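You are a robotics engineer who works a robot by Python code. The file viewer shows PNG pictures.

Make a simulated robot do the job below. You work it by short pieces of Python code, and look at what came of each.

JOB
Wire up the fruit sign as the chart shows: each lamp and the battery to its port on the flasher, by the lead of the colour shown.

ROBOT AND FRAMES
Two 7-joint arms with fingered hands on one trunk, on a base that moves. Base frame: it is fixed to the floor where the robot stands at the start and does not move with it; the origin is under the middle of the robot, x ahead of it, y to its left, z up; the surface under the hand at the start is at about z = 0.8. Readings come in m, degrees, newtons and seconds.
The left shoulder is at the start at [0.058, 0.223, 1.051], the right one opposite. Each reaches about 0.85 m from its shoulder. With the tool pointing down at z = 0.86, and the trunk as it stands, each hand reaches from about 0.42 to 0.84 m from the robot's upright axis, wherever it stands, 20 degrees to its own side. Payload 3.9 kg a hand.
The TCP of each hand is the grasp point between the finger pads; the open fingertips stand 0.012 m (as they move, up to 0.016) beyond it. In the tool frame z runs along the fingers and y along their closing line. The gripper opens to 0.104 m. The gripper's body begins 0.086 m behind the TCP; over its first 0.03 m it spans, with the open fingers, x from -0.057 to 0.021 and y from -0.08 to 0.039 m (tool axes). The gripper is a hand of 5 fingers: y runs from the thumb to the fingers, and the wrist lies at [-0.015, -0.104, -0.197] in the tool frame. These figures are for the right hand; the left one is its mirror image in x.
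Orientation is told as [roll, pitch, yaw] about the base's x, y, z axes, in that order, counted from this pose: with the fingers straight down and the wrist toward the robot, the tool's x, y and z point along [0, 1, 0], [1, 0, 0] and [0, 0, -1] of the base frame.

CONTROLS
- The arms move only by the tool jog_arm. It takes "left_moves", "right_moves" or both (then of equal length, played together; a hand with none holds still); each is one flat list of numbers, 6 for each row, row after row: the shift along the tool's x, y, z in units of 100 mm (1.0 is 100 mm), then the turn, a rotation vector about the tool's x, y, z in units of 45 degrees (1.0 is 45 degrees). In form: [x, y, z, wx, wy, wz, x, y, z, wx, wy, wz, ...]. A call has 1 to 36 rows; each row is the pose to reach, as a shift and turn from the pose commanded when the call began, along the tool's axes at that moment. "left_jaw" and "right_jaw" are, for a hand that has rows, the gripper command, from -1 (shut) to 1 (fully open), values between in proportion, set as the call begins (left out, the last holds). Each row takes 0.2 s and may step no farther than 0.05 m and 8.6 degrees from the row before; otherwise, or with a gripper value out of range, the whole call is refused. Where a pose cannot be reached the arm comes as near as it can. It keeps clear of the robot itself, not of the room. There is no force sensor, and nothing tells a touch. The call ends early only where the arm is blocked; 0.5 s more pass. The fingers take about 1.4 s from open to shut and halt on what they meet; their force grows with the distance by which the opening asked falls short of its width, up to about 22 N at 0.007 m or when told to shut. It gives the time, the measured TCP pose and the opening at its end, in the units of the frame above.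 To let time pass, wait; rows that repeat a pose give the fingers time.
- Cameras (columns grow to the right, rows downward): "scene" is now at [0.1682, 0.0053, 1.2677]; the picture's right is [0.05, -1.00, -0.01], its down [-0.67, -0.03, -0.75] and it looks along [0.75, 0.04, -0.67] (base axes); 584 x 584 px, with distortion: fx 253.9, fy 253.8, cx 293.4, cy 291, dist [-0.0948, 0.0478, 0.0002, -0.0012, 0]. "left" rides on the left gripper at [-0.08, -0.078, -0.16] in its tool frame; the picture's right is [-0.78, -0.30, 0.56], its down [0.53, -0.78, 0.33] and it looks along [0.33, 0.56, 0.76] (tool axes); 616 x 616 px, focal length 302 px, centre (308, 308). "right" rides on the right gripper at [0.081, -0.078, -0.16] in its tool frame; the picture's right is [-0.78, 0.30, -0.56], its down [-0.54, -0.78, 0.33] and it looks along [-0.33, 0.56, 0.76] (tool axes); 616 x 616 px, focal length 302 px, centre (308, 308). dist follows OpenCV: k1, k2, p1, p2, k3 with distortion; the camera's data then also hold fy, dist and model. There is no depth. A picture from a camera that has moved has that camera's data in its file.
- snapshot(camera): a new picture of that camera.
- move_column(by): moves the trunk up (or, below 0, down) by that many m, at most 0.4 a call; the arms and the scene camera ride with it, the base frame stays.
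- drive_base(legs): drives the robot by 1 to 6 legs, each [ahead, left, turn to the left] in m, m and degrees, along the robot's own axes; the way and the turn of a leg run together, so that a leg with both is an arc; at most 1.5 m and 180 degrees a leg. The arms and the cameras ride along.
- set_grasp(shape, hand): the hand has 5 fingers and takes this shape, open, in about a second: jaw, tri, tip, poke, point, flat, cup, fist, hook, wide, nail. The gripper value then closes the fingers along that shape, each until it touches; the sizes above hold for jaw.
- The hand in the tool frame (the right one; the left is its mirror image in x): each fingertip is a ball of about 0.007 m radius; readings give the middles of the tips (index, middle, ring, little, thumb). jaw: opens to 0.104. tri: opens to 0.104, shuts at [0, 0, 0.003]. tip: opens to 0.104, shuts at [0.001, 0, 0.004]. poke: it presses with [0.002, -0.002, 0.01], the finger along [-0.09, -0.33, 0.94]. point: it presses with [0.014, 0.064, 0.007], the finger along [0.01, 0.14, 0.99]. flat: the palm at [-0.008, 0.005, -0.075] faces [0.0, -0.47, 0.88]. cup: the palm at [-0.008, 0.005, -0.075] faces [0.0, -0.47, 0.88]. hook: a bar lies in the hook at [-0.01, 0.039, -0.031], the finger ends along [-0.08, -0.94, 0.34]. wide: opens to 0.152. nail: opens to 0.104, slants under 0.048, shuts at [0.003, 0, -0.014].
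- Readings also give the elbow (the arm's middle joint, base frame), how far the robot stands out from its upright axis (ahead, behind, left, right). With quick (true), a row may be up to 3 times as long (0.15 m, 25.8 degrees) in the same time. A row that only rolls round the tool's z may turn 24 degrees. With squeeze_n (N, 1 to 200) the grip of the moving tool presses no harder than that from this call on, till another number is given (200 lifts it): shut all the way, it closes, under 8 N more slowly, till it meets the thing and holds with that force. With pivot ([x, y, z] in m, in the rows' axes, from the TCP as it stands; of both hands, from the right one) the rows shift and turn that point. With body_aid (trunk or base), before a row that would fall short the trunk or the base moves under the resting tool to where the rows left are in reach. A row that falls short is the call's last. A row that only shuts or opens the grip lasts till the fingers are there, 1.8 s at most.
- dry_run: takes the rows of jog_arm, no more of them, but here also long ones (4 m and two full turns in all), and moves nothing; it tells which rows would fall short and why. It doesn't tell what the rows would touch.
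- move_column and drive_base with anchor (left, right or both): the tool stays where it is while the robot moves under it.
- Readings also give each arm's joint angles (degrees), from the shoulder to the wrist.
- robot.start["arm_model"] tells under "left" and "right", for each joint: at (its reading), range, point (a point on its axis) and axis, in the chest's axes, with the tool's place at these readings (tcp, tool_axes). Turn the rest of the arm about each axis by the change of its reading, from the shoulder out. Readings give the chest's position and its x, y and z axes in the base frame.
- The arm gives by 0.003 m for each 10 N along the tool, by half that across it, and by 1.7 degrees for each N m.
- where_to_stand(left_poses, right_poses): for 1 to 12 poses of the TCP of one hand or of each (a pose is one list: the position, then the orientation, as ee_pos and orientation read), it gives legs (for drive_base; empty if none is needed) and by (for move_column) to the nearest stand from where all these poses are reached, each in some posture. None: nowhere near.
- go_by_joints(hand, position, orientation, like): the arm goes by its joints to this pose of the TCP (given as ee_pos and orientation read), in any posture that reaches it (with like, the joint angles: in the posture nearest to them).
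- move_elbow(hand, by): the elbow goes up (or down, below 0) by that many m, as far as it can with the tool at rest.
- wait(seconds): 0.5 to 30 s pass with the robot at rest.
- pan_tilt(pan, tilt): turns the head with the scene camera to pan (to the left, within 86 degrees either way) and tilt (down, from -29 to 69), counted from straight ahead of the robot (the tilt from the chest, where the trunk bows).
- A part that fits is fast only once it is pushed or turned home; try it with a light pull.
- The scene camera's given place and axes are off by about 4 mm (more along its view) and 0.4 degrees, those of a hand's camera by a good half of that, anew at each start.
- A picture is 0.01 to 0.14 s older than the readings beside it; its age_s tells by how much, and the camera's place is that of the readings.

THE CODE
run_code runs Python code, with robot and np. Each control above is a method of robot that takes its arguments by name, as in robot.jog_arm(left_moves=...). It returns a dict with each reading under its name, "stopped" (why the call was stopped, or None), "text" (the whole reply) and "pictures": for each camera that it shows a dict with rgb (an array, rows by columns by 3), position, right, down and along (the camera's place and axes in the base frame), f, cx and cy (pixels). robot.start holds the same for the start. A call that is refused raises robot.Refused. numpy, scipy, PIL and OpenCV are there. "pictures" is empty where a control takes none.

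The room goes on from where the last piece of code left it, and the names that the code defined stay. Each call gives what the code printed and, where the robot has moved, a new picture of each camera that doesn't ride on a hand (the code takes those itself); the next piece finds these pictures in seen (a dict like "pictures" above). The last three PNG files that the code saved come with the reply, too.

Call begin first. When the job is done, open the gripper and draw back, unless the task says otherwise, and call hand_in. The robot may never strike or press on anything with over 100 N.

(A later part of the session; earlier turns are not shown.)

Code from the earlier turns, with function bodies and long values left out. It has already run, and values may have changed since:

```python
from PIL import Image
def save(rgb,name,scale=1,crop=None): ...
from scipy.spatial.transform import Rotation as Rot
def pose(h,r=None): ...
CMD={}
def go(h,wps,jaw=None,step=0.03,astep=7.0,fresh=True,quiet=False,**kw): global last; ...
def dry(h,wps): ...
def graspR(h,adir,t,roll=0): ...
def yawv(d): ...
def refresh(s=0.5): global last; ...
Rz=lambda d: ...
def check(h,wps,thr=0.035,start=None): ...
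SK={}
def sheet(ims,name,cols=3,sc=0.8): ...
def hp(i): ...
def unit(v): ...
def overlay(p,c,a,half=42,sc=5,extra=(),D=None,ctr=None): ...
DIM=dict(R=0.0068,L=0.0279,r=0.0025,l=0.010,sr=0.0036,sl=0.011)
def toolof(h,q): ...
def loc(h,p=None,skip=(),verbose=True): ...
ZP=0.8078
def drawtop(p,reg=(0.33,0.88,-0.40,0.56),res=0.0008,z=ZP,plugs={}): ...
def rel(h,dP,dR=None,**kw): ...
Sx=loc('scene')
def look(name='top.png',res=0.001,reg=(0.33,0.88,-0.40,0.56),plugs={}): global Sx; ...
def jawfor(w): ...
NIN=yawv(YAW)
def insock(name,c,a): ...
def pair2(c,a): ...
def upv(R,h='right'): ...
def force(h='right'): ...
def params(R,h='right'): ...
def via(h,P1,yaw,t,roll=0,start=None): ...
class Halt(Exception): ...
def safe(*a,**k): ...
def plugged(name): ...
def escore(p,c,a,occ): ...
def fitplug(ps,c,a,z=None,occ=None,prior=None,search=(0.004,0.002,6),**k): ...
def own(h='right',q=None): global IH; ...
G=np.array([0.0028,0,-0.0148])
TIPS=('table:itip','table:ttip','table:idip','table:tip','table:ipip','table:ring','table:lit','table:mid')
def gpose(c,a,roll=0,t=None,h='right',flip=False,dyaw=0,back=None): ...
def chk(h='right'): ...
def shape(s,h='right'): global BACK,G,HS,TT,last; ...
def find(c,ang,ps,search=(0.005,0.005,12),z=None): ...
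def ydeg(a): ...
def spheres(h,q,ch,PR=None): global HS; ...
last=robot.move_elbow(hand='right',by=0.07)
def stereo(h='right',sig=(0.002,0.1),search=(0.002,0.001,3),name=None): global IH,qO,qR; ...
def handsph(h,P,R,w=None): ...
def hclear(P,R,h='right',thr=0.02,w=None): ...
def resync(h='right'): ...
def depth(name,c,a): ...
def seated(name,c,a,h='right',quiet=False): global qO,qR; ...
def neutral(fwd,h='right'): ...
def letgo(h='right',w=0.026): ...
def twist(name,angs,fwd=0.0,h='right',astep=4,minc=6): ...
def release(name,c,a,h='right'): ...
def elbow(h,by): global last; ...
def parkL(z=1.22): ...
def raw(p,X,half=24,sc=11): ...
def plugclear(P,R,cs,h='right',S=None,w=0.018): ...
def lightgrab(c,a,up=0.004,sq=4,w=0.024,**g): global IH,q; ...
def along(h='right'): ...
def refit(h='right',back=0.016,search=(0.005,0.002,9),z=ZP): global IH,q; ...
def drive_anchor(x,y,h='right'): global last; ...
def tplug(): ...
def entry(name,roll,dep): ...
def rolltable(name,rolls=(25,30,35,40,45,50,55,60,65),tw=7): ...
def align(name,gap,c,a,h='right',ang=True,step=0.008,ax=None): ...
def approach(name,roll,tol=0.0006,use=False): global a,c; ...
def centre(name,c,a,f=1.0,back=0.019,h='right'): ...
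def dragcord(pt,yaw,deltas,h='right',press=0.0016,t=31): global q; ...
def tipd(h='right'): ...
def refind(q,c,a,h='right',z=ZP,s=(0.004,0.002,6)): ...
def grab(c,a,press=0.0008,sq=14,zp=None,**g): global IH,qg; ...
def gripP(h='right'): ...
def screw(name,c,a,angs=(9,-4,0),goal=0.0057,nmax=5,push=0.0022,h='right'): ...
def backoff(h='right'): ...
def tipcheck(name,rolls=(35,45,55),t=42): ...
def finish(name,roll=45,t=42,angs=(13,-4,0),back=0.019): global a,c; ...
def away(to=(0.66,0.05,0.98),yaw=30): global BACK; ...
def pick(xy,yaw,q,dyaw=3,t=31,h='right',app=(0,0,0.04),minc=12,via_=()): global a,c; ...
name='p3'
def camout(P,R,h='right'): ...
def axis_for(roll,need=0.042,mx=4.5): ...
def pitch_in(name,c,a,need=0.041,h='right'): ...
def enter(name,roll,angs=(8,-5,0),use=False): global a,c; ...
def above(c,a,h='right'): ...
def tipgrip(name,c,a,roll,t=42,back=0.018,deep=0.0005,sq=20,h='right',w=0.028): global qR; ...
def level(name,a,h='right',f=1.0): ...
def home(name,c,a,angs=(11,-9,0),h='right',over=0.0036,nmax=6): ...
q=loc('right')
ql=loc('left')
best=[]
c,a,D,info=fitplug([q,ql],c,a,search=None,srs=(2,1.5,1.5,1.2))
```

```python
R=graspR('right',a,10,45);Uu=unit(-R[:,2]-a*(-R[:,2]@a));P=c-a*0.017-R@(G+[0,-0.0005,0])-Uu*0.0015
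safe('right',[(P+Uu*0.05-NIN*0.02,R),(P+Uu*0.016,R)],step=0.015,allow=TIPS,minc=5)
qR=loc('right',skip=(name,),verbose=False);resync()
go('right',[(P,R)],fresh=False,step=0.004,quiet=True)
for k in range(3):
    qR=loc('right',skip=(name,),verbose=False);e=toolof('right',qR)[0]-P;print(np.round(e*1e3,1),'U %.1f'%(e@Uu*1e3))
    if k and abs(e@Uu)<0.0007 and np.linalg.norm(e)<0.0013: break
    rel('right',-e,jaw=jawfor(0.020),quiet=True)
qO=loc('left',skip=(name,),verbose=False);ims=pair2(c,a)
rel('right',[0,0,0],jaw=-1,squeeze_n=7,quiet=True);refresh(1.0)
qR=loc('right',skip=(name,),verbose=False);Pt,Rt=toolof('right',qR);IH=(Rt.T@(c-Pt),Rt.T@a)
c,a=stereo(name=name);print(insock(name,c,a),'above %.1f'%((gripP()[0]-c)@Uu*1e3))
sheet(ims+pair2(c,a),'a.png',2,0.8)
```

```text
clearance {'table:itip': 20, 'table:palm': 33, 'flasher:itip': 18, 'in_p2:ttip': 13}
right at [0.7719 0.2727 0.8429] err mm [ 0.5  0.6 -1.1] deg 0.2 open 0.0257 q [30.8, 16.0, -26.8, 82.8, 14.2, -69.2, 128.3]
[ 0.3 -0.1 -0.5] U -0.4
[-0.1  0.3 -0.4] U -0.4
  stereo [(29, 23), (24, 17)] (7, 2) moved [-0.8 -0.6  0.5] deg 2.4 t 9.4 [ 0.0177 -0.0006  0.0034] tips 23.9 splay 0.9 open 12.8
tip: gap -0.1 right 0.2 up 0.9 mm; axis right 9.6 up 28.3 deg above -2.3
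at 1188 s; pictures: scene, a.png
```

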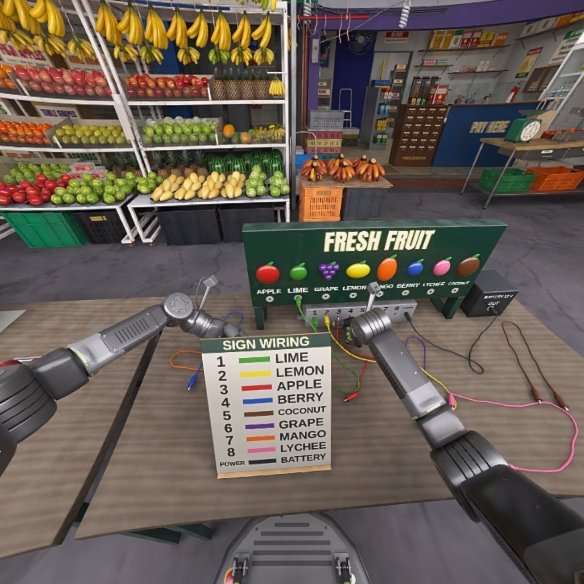

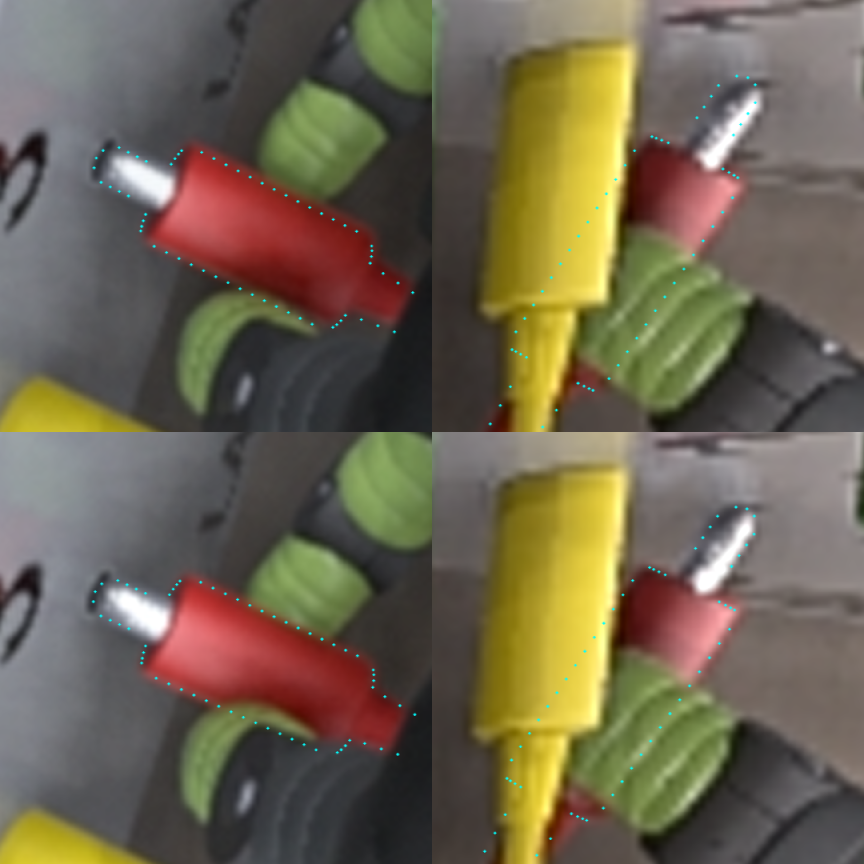

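```python
from scipy.spatial.transform import Slerp
resync()
Pt,Rt=toolof('right',qR);s_=(gripP()[0]-c)@a;gp0=c+a*s_;gi=Rt.T@(gp0-Pt);print(s_,gi)
a_start=a.copy();t0=tplug()
rv=Rot.align_vectors([NIN],[a_start])[0].as_rotvec()
for k,f in enumerate((0,0.25,0.5,0.75,1.0)):
    ak=Rot.from_rotvec(rv*f).apply(a_start);Rk=graspR('right',ak,t0+(40-t0)*f,45)
    if k==0: dR0=Rt@Rk.T
    Rk=Rot.from_rotvec(Rot.from_matrix(dR0).as_rotvec()*(1-f)).as_matrix()@Rk
    dep=0.0016+0.0012*f;gk=SK[name]+ak*(dep-DIM['l']+s_)
    Pk=gk-Rk@gi
    if k: resync();rel('right',[0,0,0],quiet=True) if False else None
    go('right',[(Pk,Rk)],fresh=False,step=0.0015,astep=2,quiet=True);refresh(.5)
    qR=loc('right',skip=(name,),verbose=False);Pt,Rt=toolof('right',qR);cg=Pt+Rt@gi-ak*s_;IH=(Rt.T@(cg-Pt),Rt.T@ak)
    c,a=stereo(name=name);print(f,insock(name,c,a),'above %.1f'%(above(c,a)*1e3),force().split('|')[0])
    d=c+a*DIM['l']-SK[name]
    if last['right_opening']<0.006 or np.linalg.norm(d-NIN*(d@NIN))>0.0022: print('stop');break
sheet(pair2(c,a),'a.png',2,0.9)
```

```text
-0.01709549346165454 [0.0009 0.0001 0.0006]
  stereo [(28, 23), (21, 16)] (8, 2) moved [-0.4  0.6 -0.5] deg 2.2 t 10.9 [ 0.017  -0.0008  0.0038] tips 23.9 splay 2.6 open 12.7
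0 tip: gap -1.4 right -0.0 up 0.9 mm; axis right 7.5 up 28.3 deg above -2.5 cmd-actual mm: fwd -0.4 up -1.0 side -0.0 
  stereo [(35, 33), (22, 20)] (8, 2) moved [0.2 0.6 0.2] deg 2.5 t 19.4 [ 0.0173 -0.0009  0.0061] tips 23.8 splay 1.8 open 11.6
0.25 tip: gap -1.6 right -0.1 up 0.4 mm; axis right 5.2 up 20.7 deg above -3.1 cmd-actual mm: fwd 0.5 up -0.3 side -0.7 
  stereo [(35, 34), (28, 27)] (8, 2) moved [ 0.2 -0.4 -0.5] deg 3.7 t 28.5 [0.0164 0.0004 0.0079] tips 21.4 splay 1.4 open 11.5
0.5 tip: gap -1.9 right 0.1 up 0.4 mm; axis right 2.2 up 12.4 deg above -2.8 cmd-actual mm: fwd 0.5 up -0.5 side 0.5 
  stereo [(36, 34), (29, 28)] (8, 2) moved [-0.1 -0.8  0.5] deg 1.9 t 33.0 [0.0158 0.     0.009 ] tips 21.4 splay 1.4 open 11.5
0.75 tip: gap -2.3 right 0.1 up 0.4 mm; axis right 0.8 up 8.3 deg above -2.8 cmd-actual mm: fwd 0.1 up 0.8 side -0.1 
  stereo [(36, 35), (28, 27)] (8, 2) moved [-0.2  0.   0.5] deg 4.8 t 42.0 [ 0.014  -0.0003  0.0112] tips 23.7 splay 1.2 open 8.6
1.0 tip: gap -2.1 right 0.1 up 0.2 mm; axis right -4.5 up 1.5 deg above -3.1 cmd-actual mm: fwd 0.4 up -0.3 side -1.0
at 1197 s; pictures: scene, a.png
```

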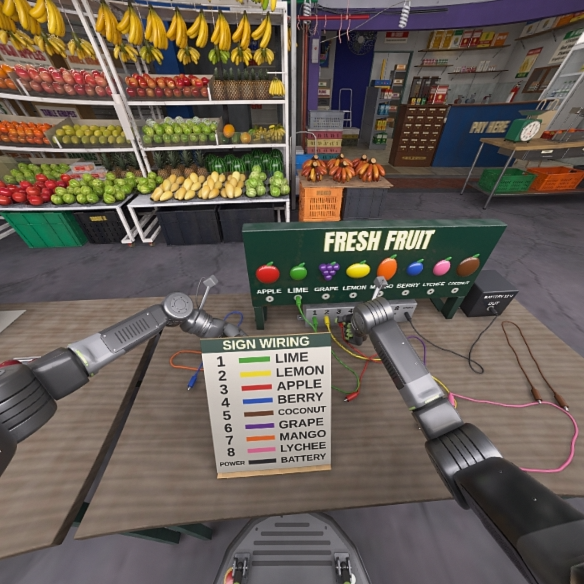

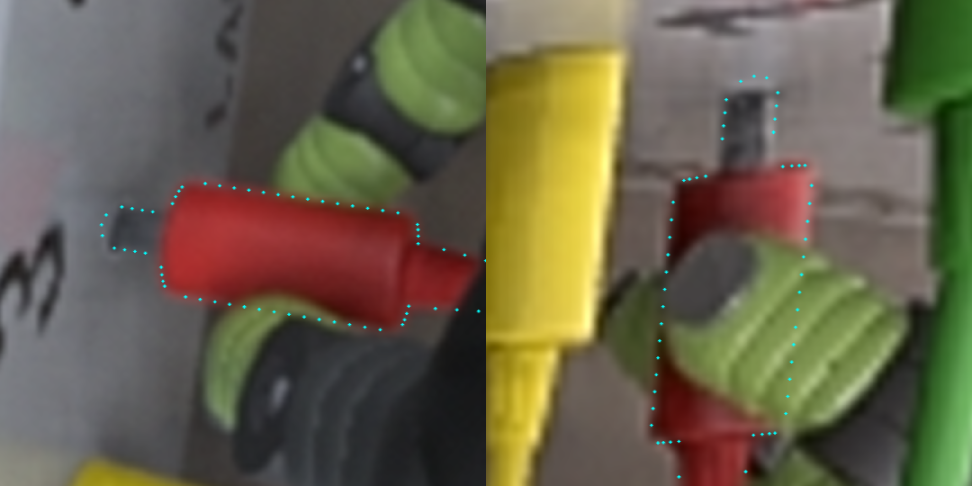

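```python
c,a=seated(name,c,a)
level(name,a,f=0.8);refresh(.5);c,a=seated(name,c,a)
for k in range(4):
    c,a,ok=screw(name,c,a,angs=(10,-6,0),nmax=1,push=0.002,goal=0.006)
    if ok or last['right_opening']<0.005 or np.degrees(np.arccos(min(1,a@NIN)))>6: break
sheet(pair2(c,a),'a.png',2,0.9)
```

```text
depth 2.2 axis r -4.6 u 1.4 [(36, 36), (28, 27)] grip back 15.4 above -3.0 tips 23.7 splay 1.2 open 8.6 cmd-actual mm: fwd 0.4 up -0.3 side -1.0 
   depth 2.7 axis r -1.3 u -1.1 [(37, 36), (27, 26)] grip back 14.8 above -3.1 tips 23.7 splay 1.2 open 8.6 cmd-actual mm: fwd -0.6 up -0.8 side -0.1 
   depth 3.6 axis r -2.3 u -0.4 [(37, 36), (25, 25)] grip back 14.2 above -3.6 tips 23.2 splay 2.0 open 8.3 cmd-actual mm: fwd 0.1 up -0.3 side -0.4 
   depth 4.9 axis r -1.5 u -2.5 [(35, 34), (24, 24)] grip back 13.0 above -4.4 tips 21.4 splay 1.8 open 9.2 cmd-actual mm: fwd 0.3 up -0.1 side -0.2 
   depth 5.3 axis r -3.4 u -4.8 [(33, 31), (23, 18)] grip back 10.7 above -6.0 tips 21.1 splay 2.2 open 9.3 cmd-actual mm: fwd 0.1 up 1.4 side -0.1 
   depth 5.4 axis r -5.0 u -6.2 [(31, 30), (21, 19)] grip back 9.3 above -6.5 tips 18.7 splay 1.7 open 9.1 cmd-actual mm: fwd 0.5 up 2.4 side 0.0 
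{'flasher:ttip': 6, 'flasher:itip': 6, 'in_p2:ttip': 13, 'in_p2:tip': 17}
at 1211 s; pictures: scene, a.png
```

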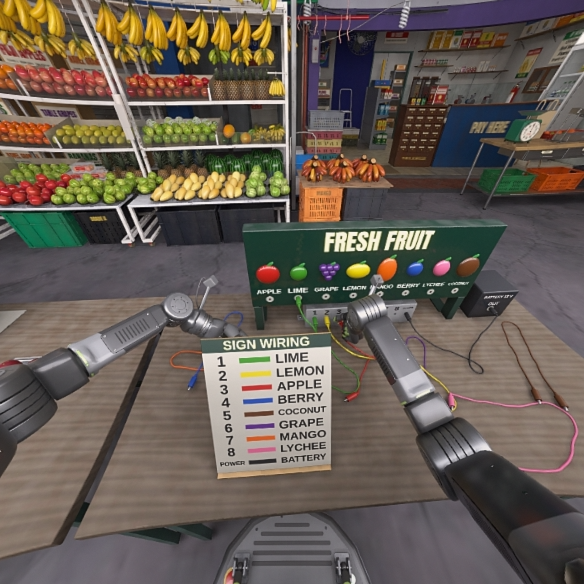

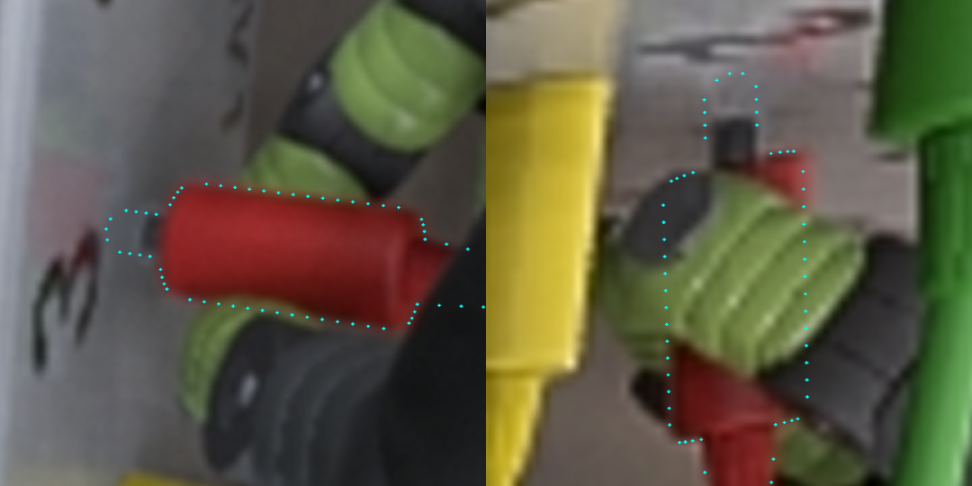

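```python
Pt,Rt=toolof('right',qR);U=upv(Rt)
rel('right',Pt-CMD['right'][0]+NIN*0.0003,step=0.002,quiet=True)
rel('right',[0,0,0],jaw=jawfor(0.019),quiet=True)
rel('right',U*0.004-NIN*0.001,step=0.002,quiet=True)
rel('right',[0,0,0],jaw=jawfor(0.026),quiet=True)
backoff();c,a=seated(name,c,a)
shape('nail');BACK=0.0205;rel('right',[0,0,0],jaw=jawfor(0.028),quiet=True)
def nailgrip(name,c,a,roll,t=35,back=0.020,high=0.001,sq=16,h='right',w=0.028):
    global qR
    R=graspR(h,NIN,t,roll);U=upv(R);tgt=lambda c,a:c-unit(a+NIN)*back-R@(G+[0,-0.0005,0])+U*high
    P=tgt(c,a);print('  at full depth',hclear(SK[name]-NIN*back-R@G,R,w=0.012))
    safe(h,[(P+U*0.03-NIN*0.02,R),(P+U*0.016,R)],jaw=jawfor(w),step=0.012,allow=TIPS+('itip','ttip','idip','tip','ipip','mid','ring'),minc=5,quiet=True)
    c,a=seated(name,c,a,quiet=True);resync();P=tgt(c,a)
    go(h,[(P,R)],fresh=False,step=0.005,quiet=True)
    for k in range(3):
        qR=loc(h,skip=(name,),verbose=False);e=toolof(h,qR)[0]-P
        if k and np.linalg.norm(e)<0.001: break
        rel(h,-e,jaw=jawfor(0.020),quiet=True)
    qR=loc(h,skip=(name,),verbose=False);e=toolof(h,qR)[0]-P;print('  regrip err',np.round(e*1e3,1),'U %.1f'%(e@U*1e3));resync()
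    rel(h,[0,0,0],jaw=-1,squeeze_n=sq,quiet=True);refresh(0.5)
    return seated(name,c,a)
c,a=nailgrip(name,c,a,47)
sheet(pair2(c,a),'a.png',2,0.9)
```

```text
depth 5.1 axis r -2.8 u 0.1 [(50, 48), (50, 49)] grip back 45.0 above 57.1 tips 40.5 splay 0.7 open 24.1 cmd-actual mm: fwd 0.2 up 0.4 side -0.6 
  at full depth {'table:ipip': 14, 'table:idip': 16, 'lamps:cam': 19, 'flasher:itip': 12, 'flasher:ttip': 13, 'in_p2:ttip': 16, 'in_p2:tip': 17}
  clearance {'table:idip': 22, 'sign:tip': 23, 'sign:cam': 29, 'lamps:cam': 22, 'flasher:itip': 16, 'in_p2:ttip': 29}
  regrip err [ 0.  -0.4  0.3] U 0.5
   depth 4.7 axis r 2.8 u 4.1 [(28, 28), (39, 38)] grip back 19.0 above 4.0 tips 23.4 splay 0.9 open 9.9 cmd-actual mm: fwd 0.2 up 0.1 side -0.0
at 1227 s; pictures: scene, a.png
```

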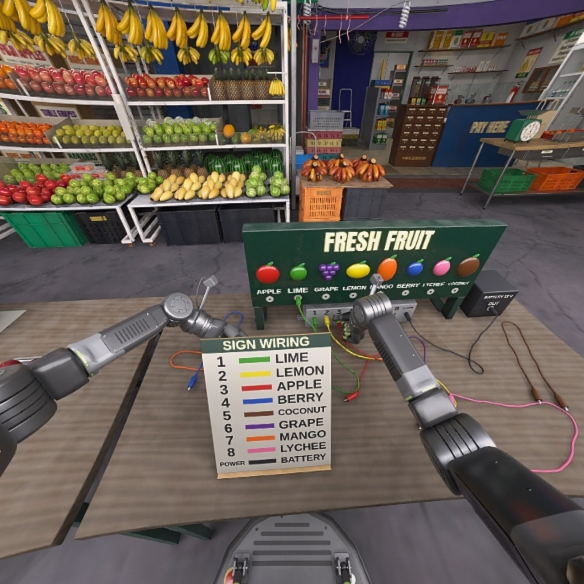

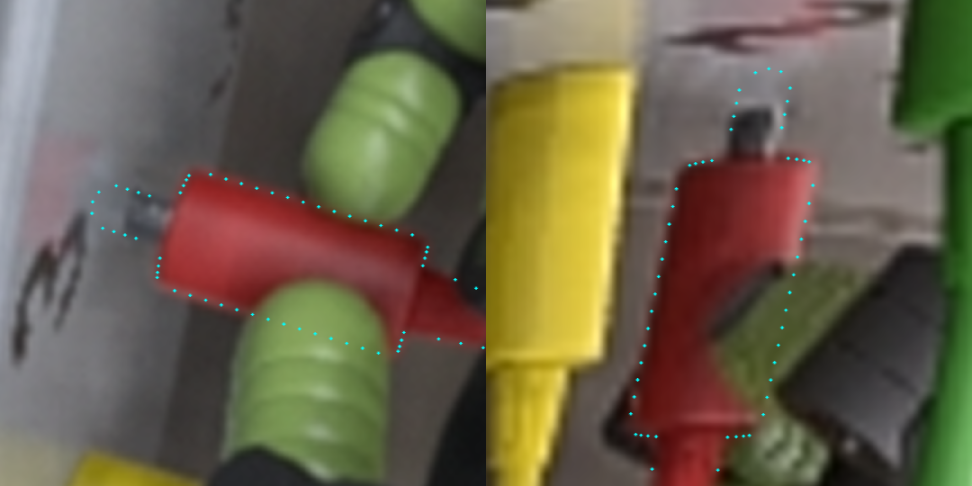

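```python
U=upv(CMD['right'][1])
rel('right',[0,0,0],jaw=jawfor(0.019),quiet=True)
rel('right',-U*0.0028-NIN*0.0005,step=0.002,quiet=True)
c,a=seated(name,c,a)
rel('right',[0,0,0],jaw=-1,squeeze_n=16,quiet=True);refresh(.5)
c,a=seated(name,c,a)
sheet(pair2(c,a),'a.png',2,0.9)
```

```text
depth 4.7 axis r 3.2 u 5.1 [(40, 39), (40, 37)] grip back 19.0 above 1.6 tips 36.1 splay 0.2 open 20.2 cmd-actual mm: fwd -0.6 up 0.5 side -0.1 
   depth 4.6 axis r -1.8 u 11.3 [(33, 29), (37, 36)] grip back 15.8 above 2.8 tips 25.8 splay 11.6 open 6.7 cmd-actual mm: fwd 0.7 up 1.5 side -4.4
at 1231 s; pictures: scene, a.png
```

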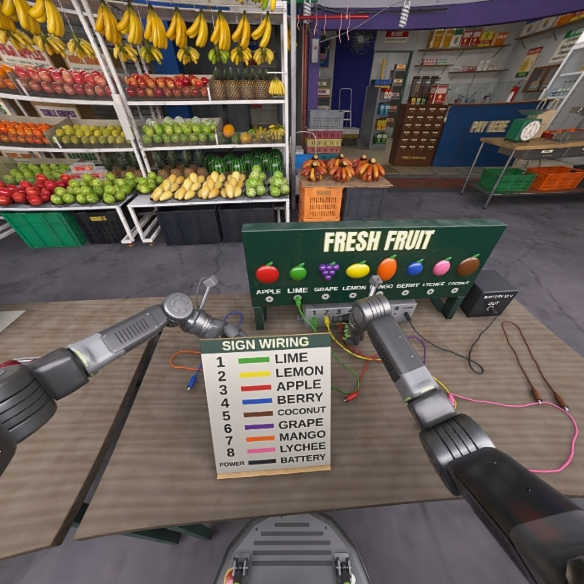

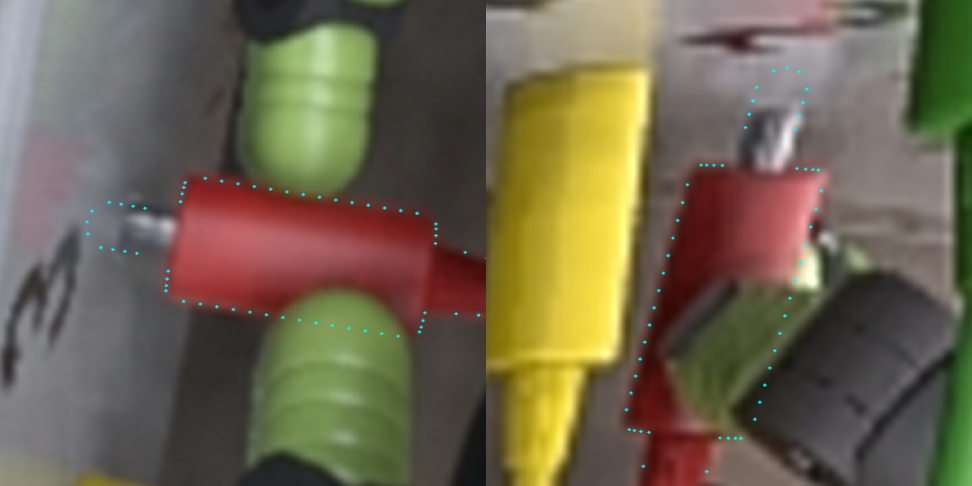

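```python
rel('right',[0,0,0],jaw=jawfor(0.019),quiet=True);refresh(.5)
c,a=seated(name,c,a)
gp,P,R=gripP();d=gp-SK[name];d=d-NIN*(d@NIN);print('grip off axis',np.round(d*1e3,1),'U %.1f'%(d@U*1e3))
rel('right',-(d+U*0.0007),step=0.002,quiet=True);c,a=seated(name,c,a)
rel('right',[0,0,0],jaw=-1,squeeze_n=11,quiet=True);refresh(.5)
c,a=seated(name,c,a)
sheet(pair2(c,a),'a.png',2,0.9)
```

```text
depth 4.2 axis r 3.1 u 6.4 [(38, 37), (40, 36)] grip back 19.3 above 1.2 tips 33.8 splay -0.7 open 19.8 cmd-actual mm: fwd -0.0 up 0.6 side -0.1 
grip off axis [-0.   0.7 -1.9] U -1.8
   depth 4.1 axis r 3.2 u 6.4 [(40, 40), (40, 33)] grip back 19.4 above 1.4 tips 33.8 splay -0.7 open 19.8 cmd-actual mm: fwd 0.2 up 1.5 side -0.2 
   depth 4.1 axis r 4.8 u 3.3 [(33, 33), (37, 36)] grip back 19.4 above 1.5 tips 22.7 splay 1.7 open 7.7 cmd-actual mm: fwd 0.2 up 1.1 side -0.6
at 1240 s; pictures: scene, a.png
```

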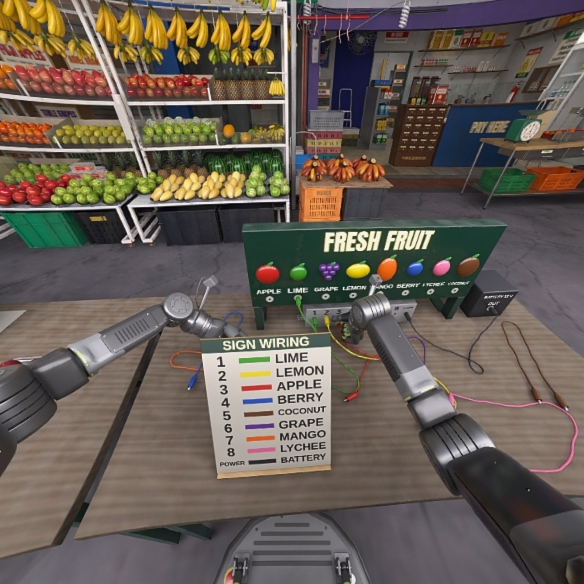

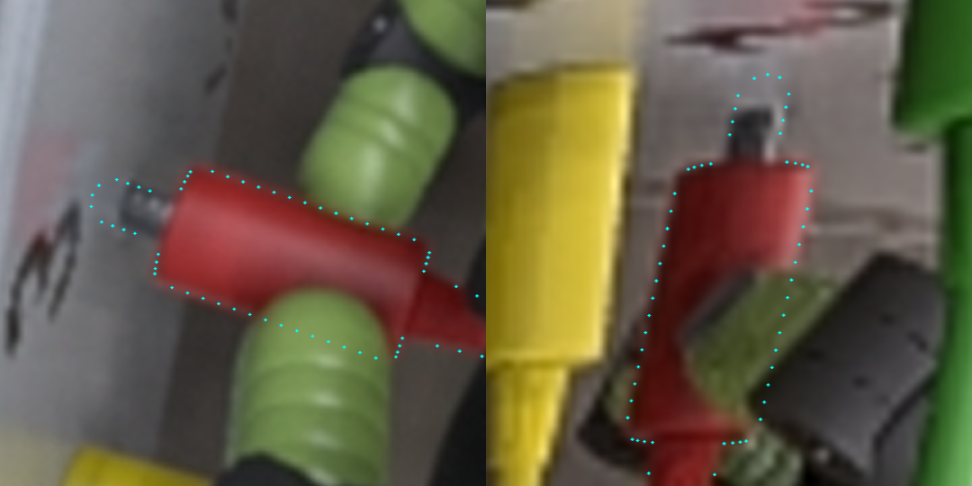

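```python
def straighten(name,c,a,h='right'):
    gp,P,R=gripP(h);U=upv(R);d=(c-a*0.02-SK[name])@U
    if abs(d)>0.0007: rel(h,-U*np.clip(d,-.0025,.0025),step=0.001,quiet=True);refresh(.5);c,a=seated(name,c,a,quiet=True)
    return c,a
c,a=straighten(name,c,a)
d0=depth(name,c,a);stall=0
for k in range(8):
    c,a,ok=screw(name,c,a,angs=(8,-8,0),nmax=1,push=0.0025,goal=0.0101)
    d1=depth(name,c,a);stall=stall+1 if d1-d0<0.0003 else 0;d0=d1
    f=np.array(last['right_fingertips'])
    if ok or stall>=2 or np.degrees(np.arccos(min(1,a@NIN)))>6 or abs(f[0][0]-f[4][0])>0.005 or (c-gripP()[0])@a<0.015: break
    c,a=straighten(name,c,a)
sheet(pair2(c,a),'a.png',2,0.9);print(hclear(*toolof('right',qR)))
```

```text
depth 5.3 axis r 0.3 u -0.2 [(32, 32), (37, 36)] grip back 19.2 above 2.0 tips 22.1 splay 0.8 open 7.5 cmd-actual mm: fwd 1.3 up 0.3 side -0.8 
   depth 5.9 axis r 1.3 u -0.0 [(32, 30), (38, 32)] grip back 18.9 above 2.2 tips 22.1 splay 0.8 open 8.0 cmd-actual mm: fwd 2.0 up 0.5 side -0.5 
   depth 6.4 axis r 1.5 u -1.2 [(31, 29), (38, 37)] grip back 18.5 above 1.9 tips 21.9 splay 1.9 open 8.0 cmd-actual mm: fwd 1.8 up -0.1 side -0.3 
   depth 7.5 axis r 1.0 u 0.3 [(32, 31), (39, 37)] grip back 18.2 above 1.9 tips 21.9 splay 1.9 open 8.0 cmd-actual mm: fwd 1.7 up 0.2 side -0.7 
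   depth 8.9 axis r 1.2 u 1.1 [(31, 28), (40, 38)] grip back 17.8 above 2.2 tips 21.9 splay 1.9 open 8.1 cmd-actual mm: fwd 1.1 up 0.2 side -0.8 
   depth 10.3 axis r 1.3 u 0.4 [(31, 27), (40, 37)] grip back 17.7 above 2.1 tips 21.9 splay 1.9 open 8.0 cmd-actual mm: fwd 1.5 up 0.0 side -0.8 
{'table:ipip': 16, 'table:idip': 18, 'lamps:cam': 17, 'flasher:itip': 9, 'flasher:ttip': 10, 'in_p2:tip': 19, 'in_p2:ttip': 19}
at 1260 s; pictures: scene, a.png
```

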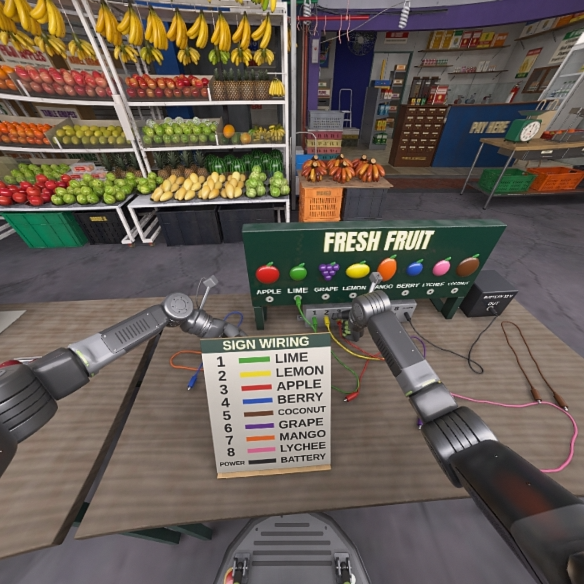

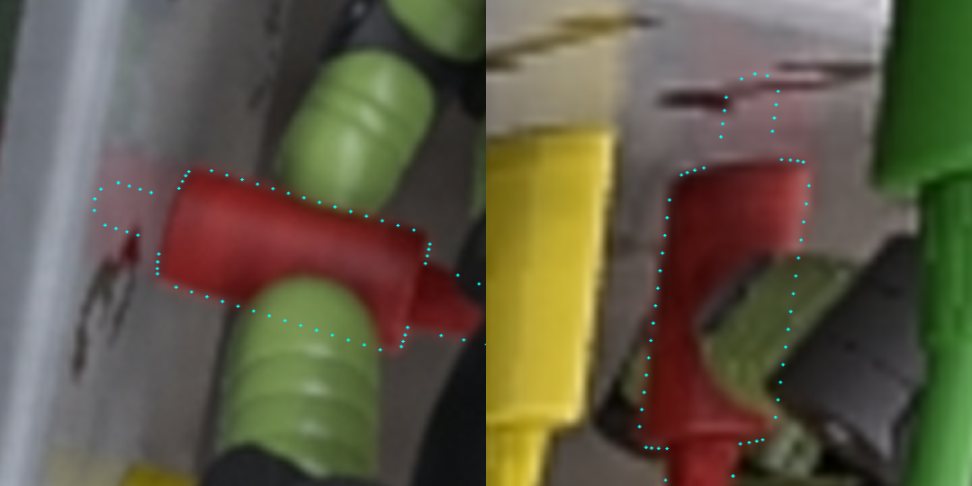

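```python
def drive_home(name,angs=(8,-8,0),nmax=12):
    global c,a
    d0=depth(name,c,a);stall=0;hit=0
    for k in range(nmax):
        c,a,ok=screw(name,c,a,angs=angs,nmax=1,push=0.0025+0.0004*stall,goal=0.0099)
        d1=depth(name,c,a);stall=stall+1 if d1-d0<0.0003 else 0;hit+=ok
        if ok and (hit>=2 or d1-d0<0.0003): return True
        d0=d1;f=np.array(last['right_fingertips']);hc=hclear(*toolof('right',qR))
        if stall>=3 or np.degrees(np.arccos(min(1,a@NIN)))>6 or abs(f[0][0]-f[4][0])>0.005 or (c-gripP()[0])@a<0.014 or min([v for k,v in hc.items() if k.endswith('cam')]+[99])<7:
            sheet(pair2(c,a),'a.png',2,0.9);raise Halt('homing stopped %s'%hc)
        if not ok: c,a=straighten(name,c,a)
    raise Halt('homing not finished')
def done(name):
    global c,a
    c,a=release(name,c,a)
    ims=[overlay(qR,c,a,45,6),overlay(qO,c,a,27,10),raw(qR,c-a*.008,30,9),raw(qO,c-a*.008,22,12)];sheet(ims,'a.png',2,0.7)
    if depth(name,c,a)>0.0098: plugged(name)
    else: raise Halt('not flush')
drive_home(name);done(name)
```

```text
depth 10.5 axis r 0.4 u 0.2 [(30, 28), (40, 37)] grip back 16.5 above 2.3 tips 21.9 splay 1.9 open 8.1 cmd-actual mm: fwd 1.7 up -0.3 side -1.1 
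   depth 10.4 axis r 0.4 u 0.0 [(29, 28), (50, 44)] grip back 17.7 above 17.3 tips 41.5 splay -0.7 open 27.6 cmd-actual mm: fwd -0.1 up 1.0 side 1.5
at 1267 s; pictures: scene, a.png
```

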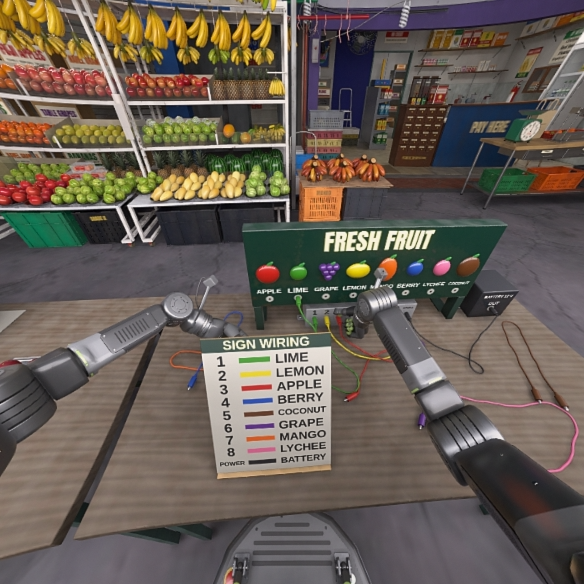

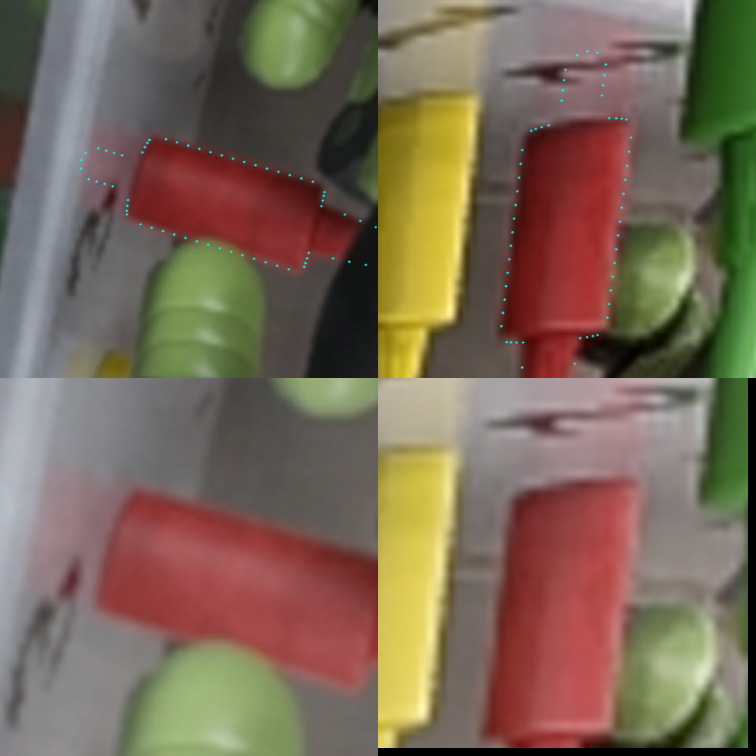

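```python
away((0.62,0.02,1.02),30)
P,R=pose('left');safe('left',[(P+[0,0.03,0.12],R),(np.array([0.58,0.66,1.10]),R)],minc=20)
ql=loc('left');Image.fromarray(drawtop(ql,(0.40,1.05,0.25,1.0),res=0.0008)).save('t.png');save(ql['rgb'],'l.png',1.3)
```

```text
clearance {'table:idip': 30, 'sign:tip': 18, 'sign:cam': 27, 'lamps:cam': 18, 'flasher:itip': 15, 'in_p3:ttip': 20}
right at [0.6204 0.0187 1.0195] err mm [ 0.4 -1.3 -0.5] deg 0.4 open 0.0276 q [13.8, 67.9, -7.9, 123.7, 34.8, -81.9, 103.0]
left at [0.5812 0.6612 1.0989] err mm [ 1.2  1.2 -1.1] deg 0.1 open 0.0136 q [69.4, 64.8, -60.1, 89.3, 125.1, -83.1, 60.7]
  loc left 4 of 5 [ 0.   0.9 -0.6] [-0.08  0.    0.01]
at 1276 s; pictures: scene, t.png, l.png
```

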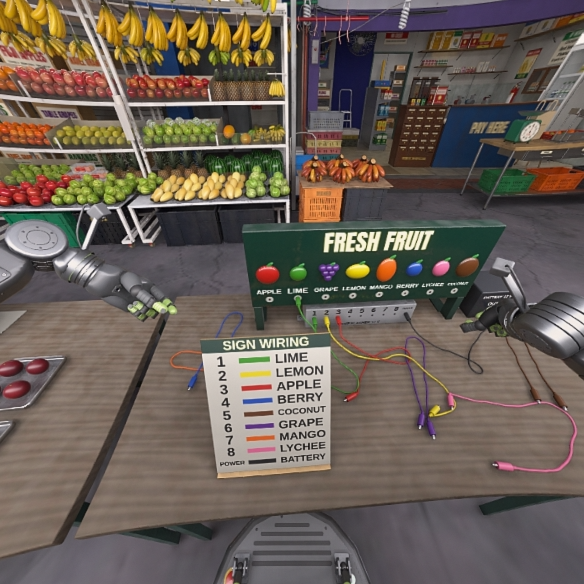

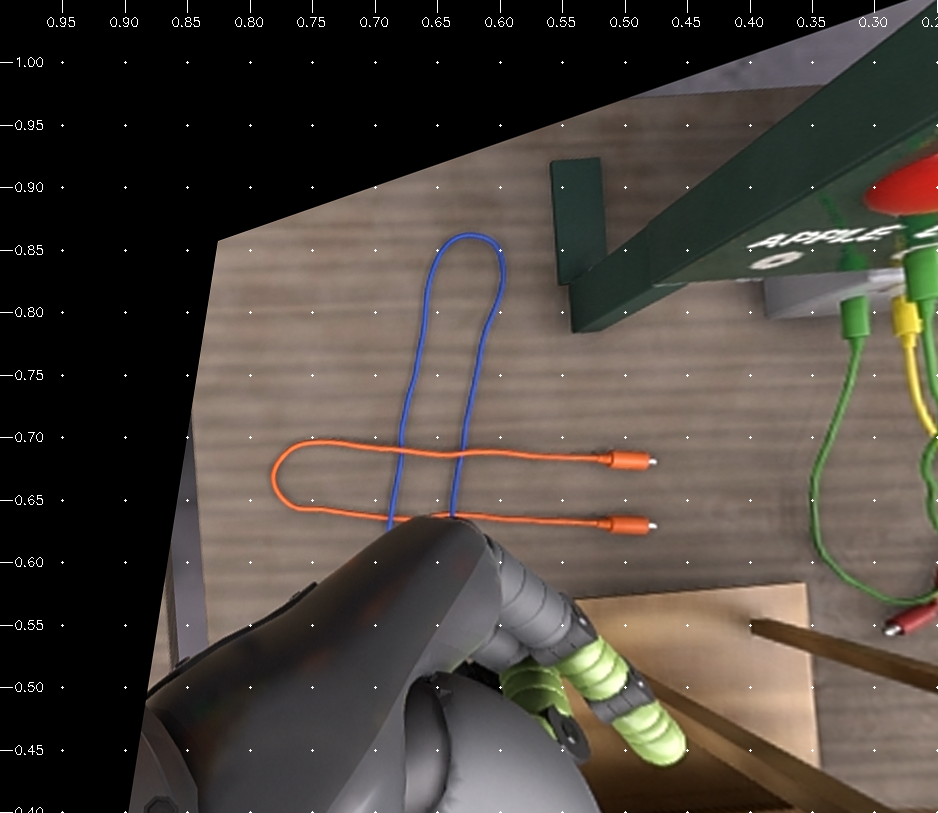

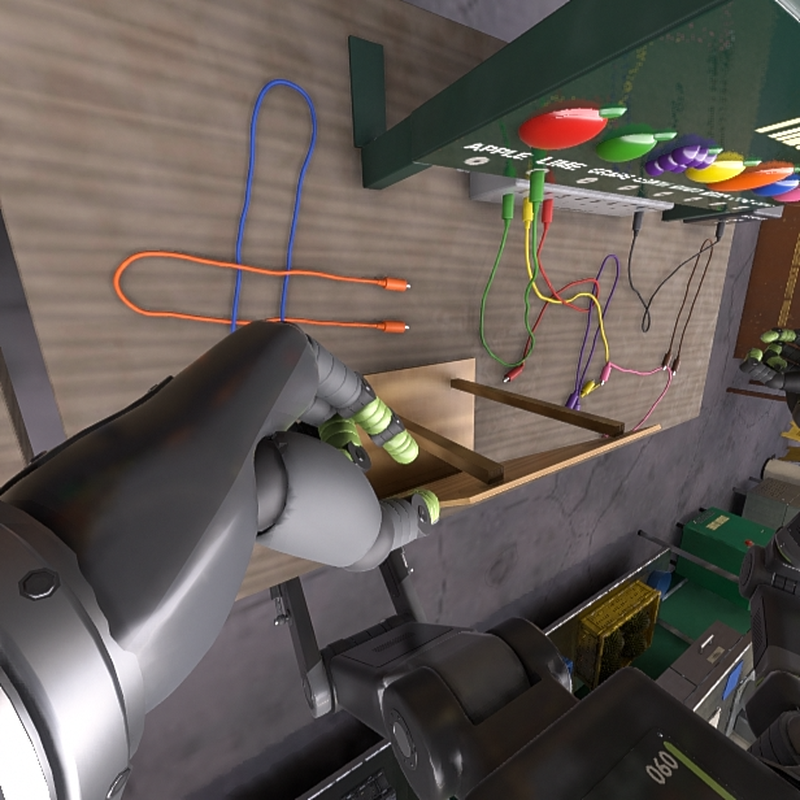

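```python
print(params(pose('left')[1],'left'))
look('t.png',res=0.0006,reg=(0.45,0.92,0.45,0.88))
shape('nail','left');BACK=0.0205;rel('left',[0,0,0],jaw=jawfor(0.028),quiet=True)
cb=np.array([0.568,0.692,ZP]);
for yw in (-188,-175,-160):
    P,R=gpose(cb,yawv(yw),t=31,h='left')
    w=via('left',P+[0,0.02,0.12],yw,31,0)+[(P,R)]
    print(yw,check('left',w),dry('left',w)[:150])
```

```text
[-100.4   65.4  -51.7]
-188 ({'table:itip': -2, 'table:palm': 16}, np.float64(0.0), array([  58.,   26.,  -66.,   31.,  102., -102.,  -87.])) every row is in reach
left fingertips at the last pose, as now bent (base frame): [[0.585, 0.67, 0.807], [0.614, 0.69, 0.829], [0.633, 0.69, 0.829], [
-175 ({'table:itip': -2, 'table:palm': 16}, np.float64(0.0003), array([ 54.,  33., -62.,  40., 107., -94., -76.])) every row is in reach
left fingertips at the last pose, as now bent (base frame): [[0.589, 0.674, 0.807], [0.614, 0.7, 0.829], [0.632, 0.705, 0.829], 
-160 ({'table:itip': -2, 'table:palm': 16}, np.float64(0.0003), array([ 49.,  41., -59.,  52., 112., -84., -64.])) every row is in reach
left fingertips at the last pose, as now bent (base frame): [[0.593, 0.68, 0.807], [0.61, 0.712, 0.829], [0.626, 0.721, 0.829],
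at 1279 s; pictures: scene, t.png
```

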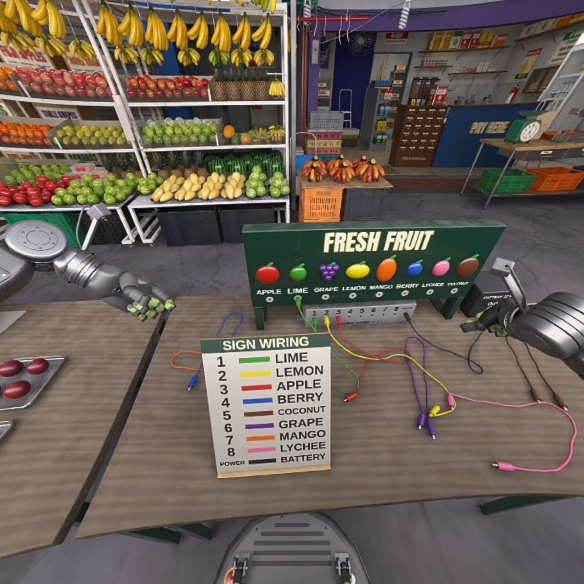

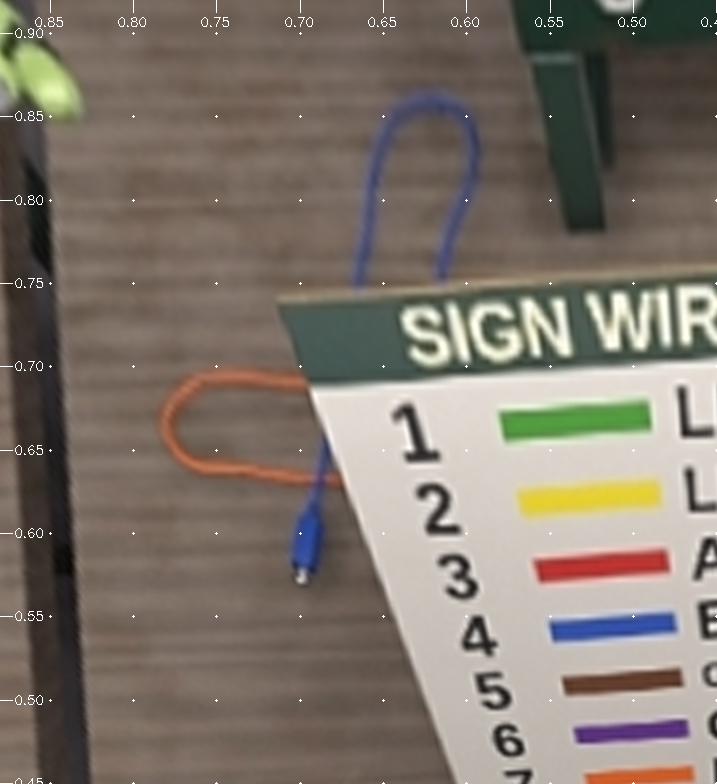

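```python
c,a=find([0.579,0.698],175,[Sx])
g=dict(t=31,dyaw=5,h='left');P,R=gpose(c,a,**g)
safe('left',via('left',P+[0,0.02,0.12],ydeg(a)%360-360+5,31,0)+[(P+[0,0,0.03],R)],allow=TIPS,step=0.025)
q=loc('left');c,a,i=refind(q,c,a,'left')
Image.fromarray(drawtop(q,(0.48,0.78,0.55,0.85),res=0.0005,plugs={'b':(c,a)})).save('t.png');save(q['rgb'],'l.png',1.2)
```

```text
found [0.5808 0.6984 0.8078] yaw 170.3 [(50, 42)]
  clearance {'table:itip': 28}
left at [0.5952 0.6955 0.8242] err mm [-0.6  0.1  0.5] deg 0.2 open 0.0275 q [60.4, 29.6, -65.6, 36.5, 105.3, -102.4, -81.3]
  loc left 5 of 5 [-0.4  0.6 -0.1] [-0.05  0.02  0.01]
  plug [0.5797 0.6959 0.8078] 169.3 [(36, 35)] n 5
at 1285 s; pictures: scene, t.png, l.png
```

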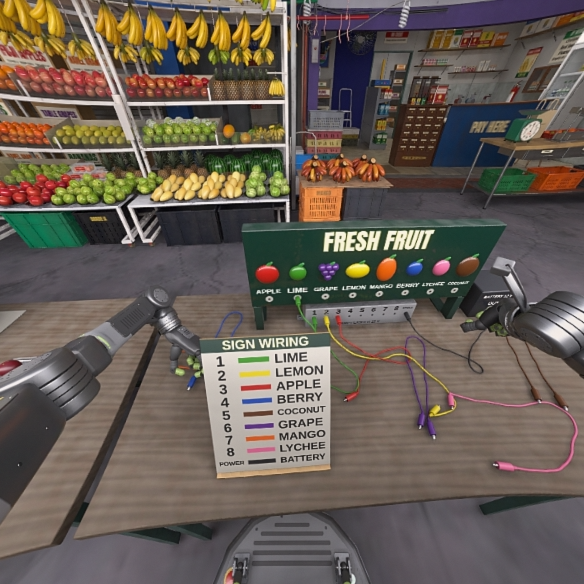

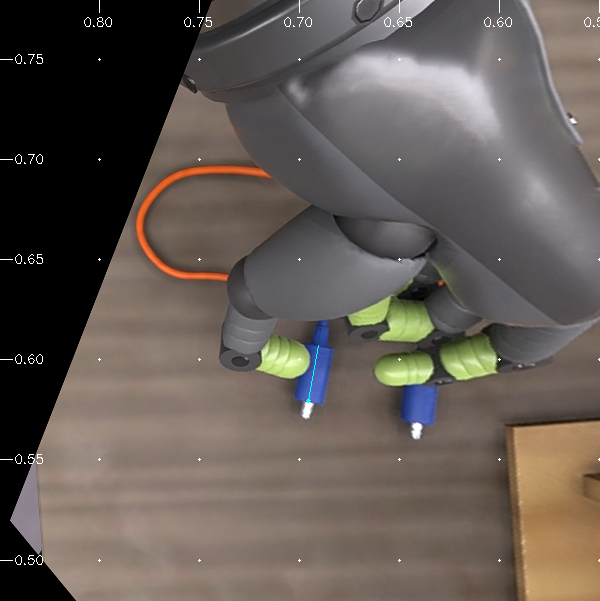

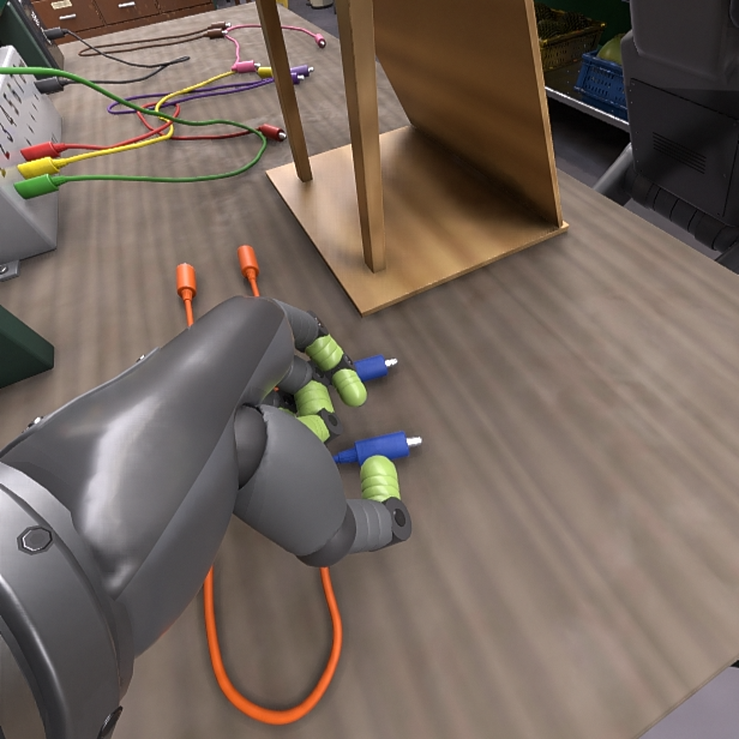

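```python
for dy in (0,5,10): print(dy,plugclear(*gpose(c,a,t=31,dyaw=dy,h='left',back=0.018),[(np.array([0.5715,0.640,ZP]),yawv(176))],h='left'))
g=dict(t=31,dyaw=6,h='left',back=0.018)
ims=grab(c,a,sq=12,**g)
for i in range(2): rel('left',[0,0,0.008],step=0.008,quiet=True)
chk('left');ims.append(own('left'));sheet(ims,'p.png',4,0.6)
```

```text
0 [('idip', np.float64(1.0))]
5 [('idip', np.float64(1.1))]
10 [('idip', np.float64(1.4))]
  plug [0.5796 0.6959 0.8078] 169.3 [(36, 35)] n 5
  plug [0.5797 0.6959 0.8078] 169.3 [(44, 38)] n 1
  tool err before closing [1.6 0.3 0.1]
  refit [0.5815 0.6953 0.8078] 171.2 [(36, 33)] (array([-0.0181, -0.0027, -0.0054]), array([-0.8581, -0.0737,  0.5081]))
  tool err closed [ 1.8 -1.5  0.2] tips 22.8 splay -0.5 open 7.1
   tips 24.3 splay -1.3 open 5.9
  own [(36, 35)] shift mm 0.7 deg 0.3 tips 24.3 splay -1.3 open 5.9
at 1293 s; pictures: scene, p.png
```

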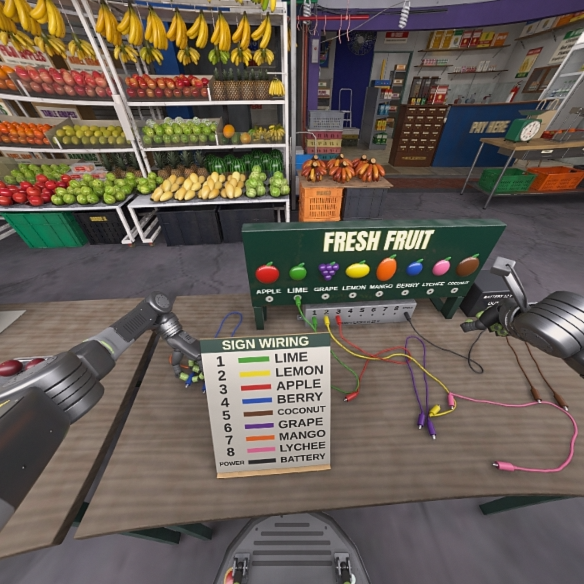

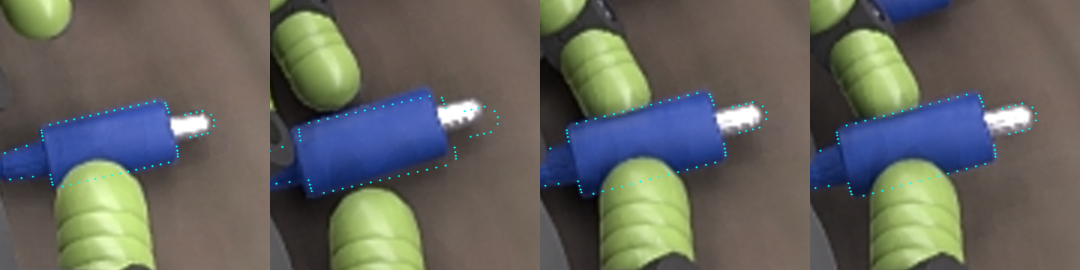

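```python
def lpose(xyz,yaw,t=31,roll=0,h='left'):
    R=graspR(h,yawv(yaw),t,roll);return np.array(xyz,float)-R@(G*([-1,1,1] if h=='left' else 1)),R
w=[lpose([0.53,0.72,0.85],-183),lpose([0.44,0.74,0.89],-175)]
safe('left',w,step=0.015,allow=TIPS,fresh=False);chk('left');look('t0.png',res=0.0008,reg=(0.35,0.92,0.45,0.88))
w=[lpose([0.40,0.75,0.98],-165),lpose([0.40,0.75,1.08],-155)]
safe('left',w,step=0.015,allow=TIPS,fresh=False);im=own('left')
ql=loc('left',verbose=False);save(ql['rgb'],'l.png',1.2)
```

```text
clearance {'table:itip': 20}
left at [0.4324 0.7395 0.8777] err mm [-2.4 -0.   1.8] deg 0.4 open 0.006 q [38.9, 68.6, -56.6, 93.6, 118.4, -85.5, -61.2]
   tips 23.8 splay -0.9 open 6.0
left at [0.3936 0.7476 1.0663] err mm [-1.7 -0.2  0.4] deg 0.2 open 0.006 q [47.4, 96.5, -48.6, 114.7, 139.9, -80.2, -40.6]
  own [(36, 32)] shift mm 0.8 deg 0.9 tips 23.8 splay -0.9 open 6.0
at 1302 s; pictures: scene, t0.png, l.png
```

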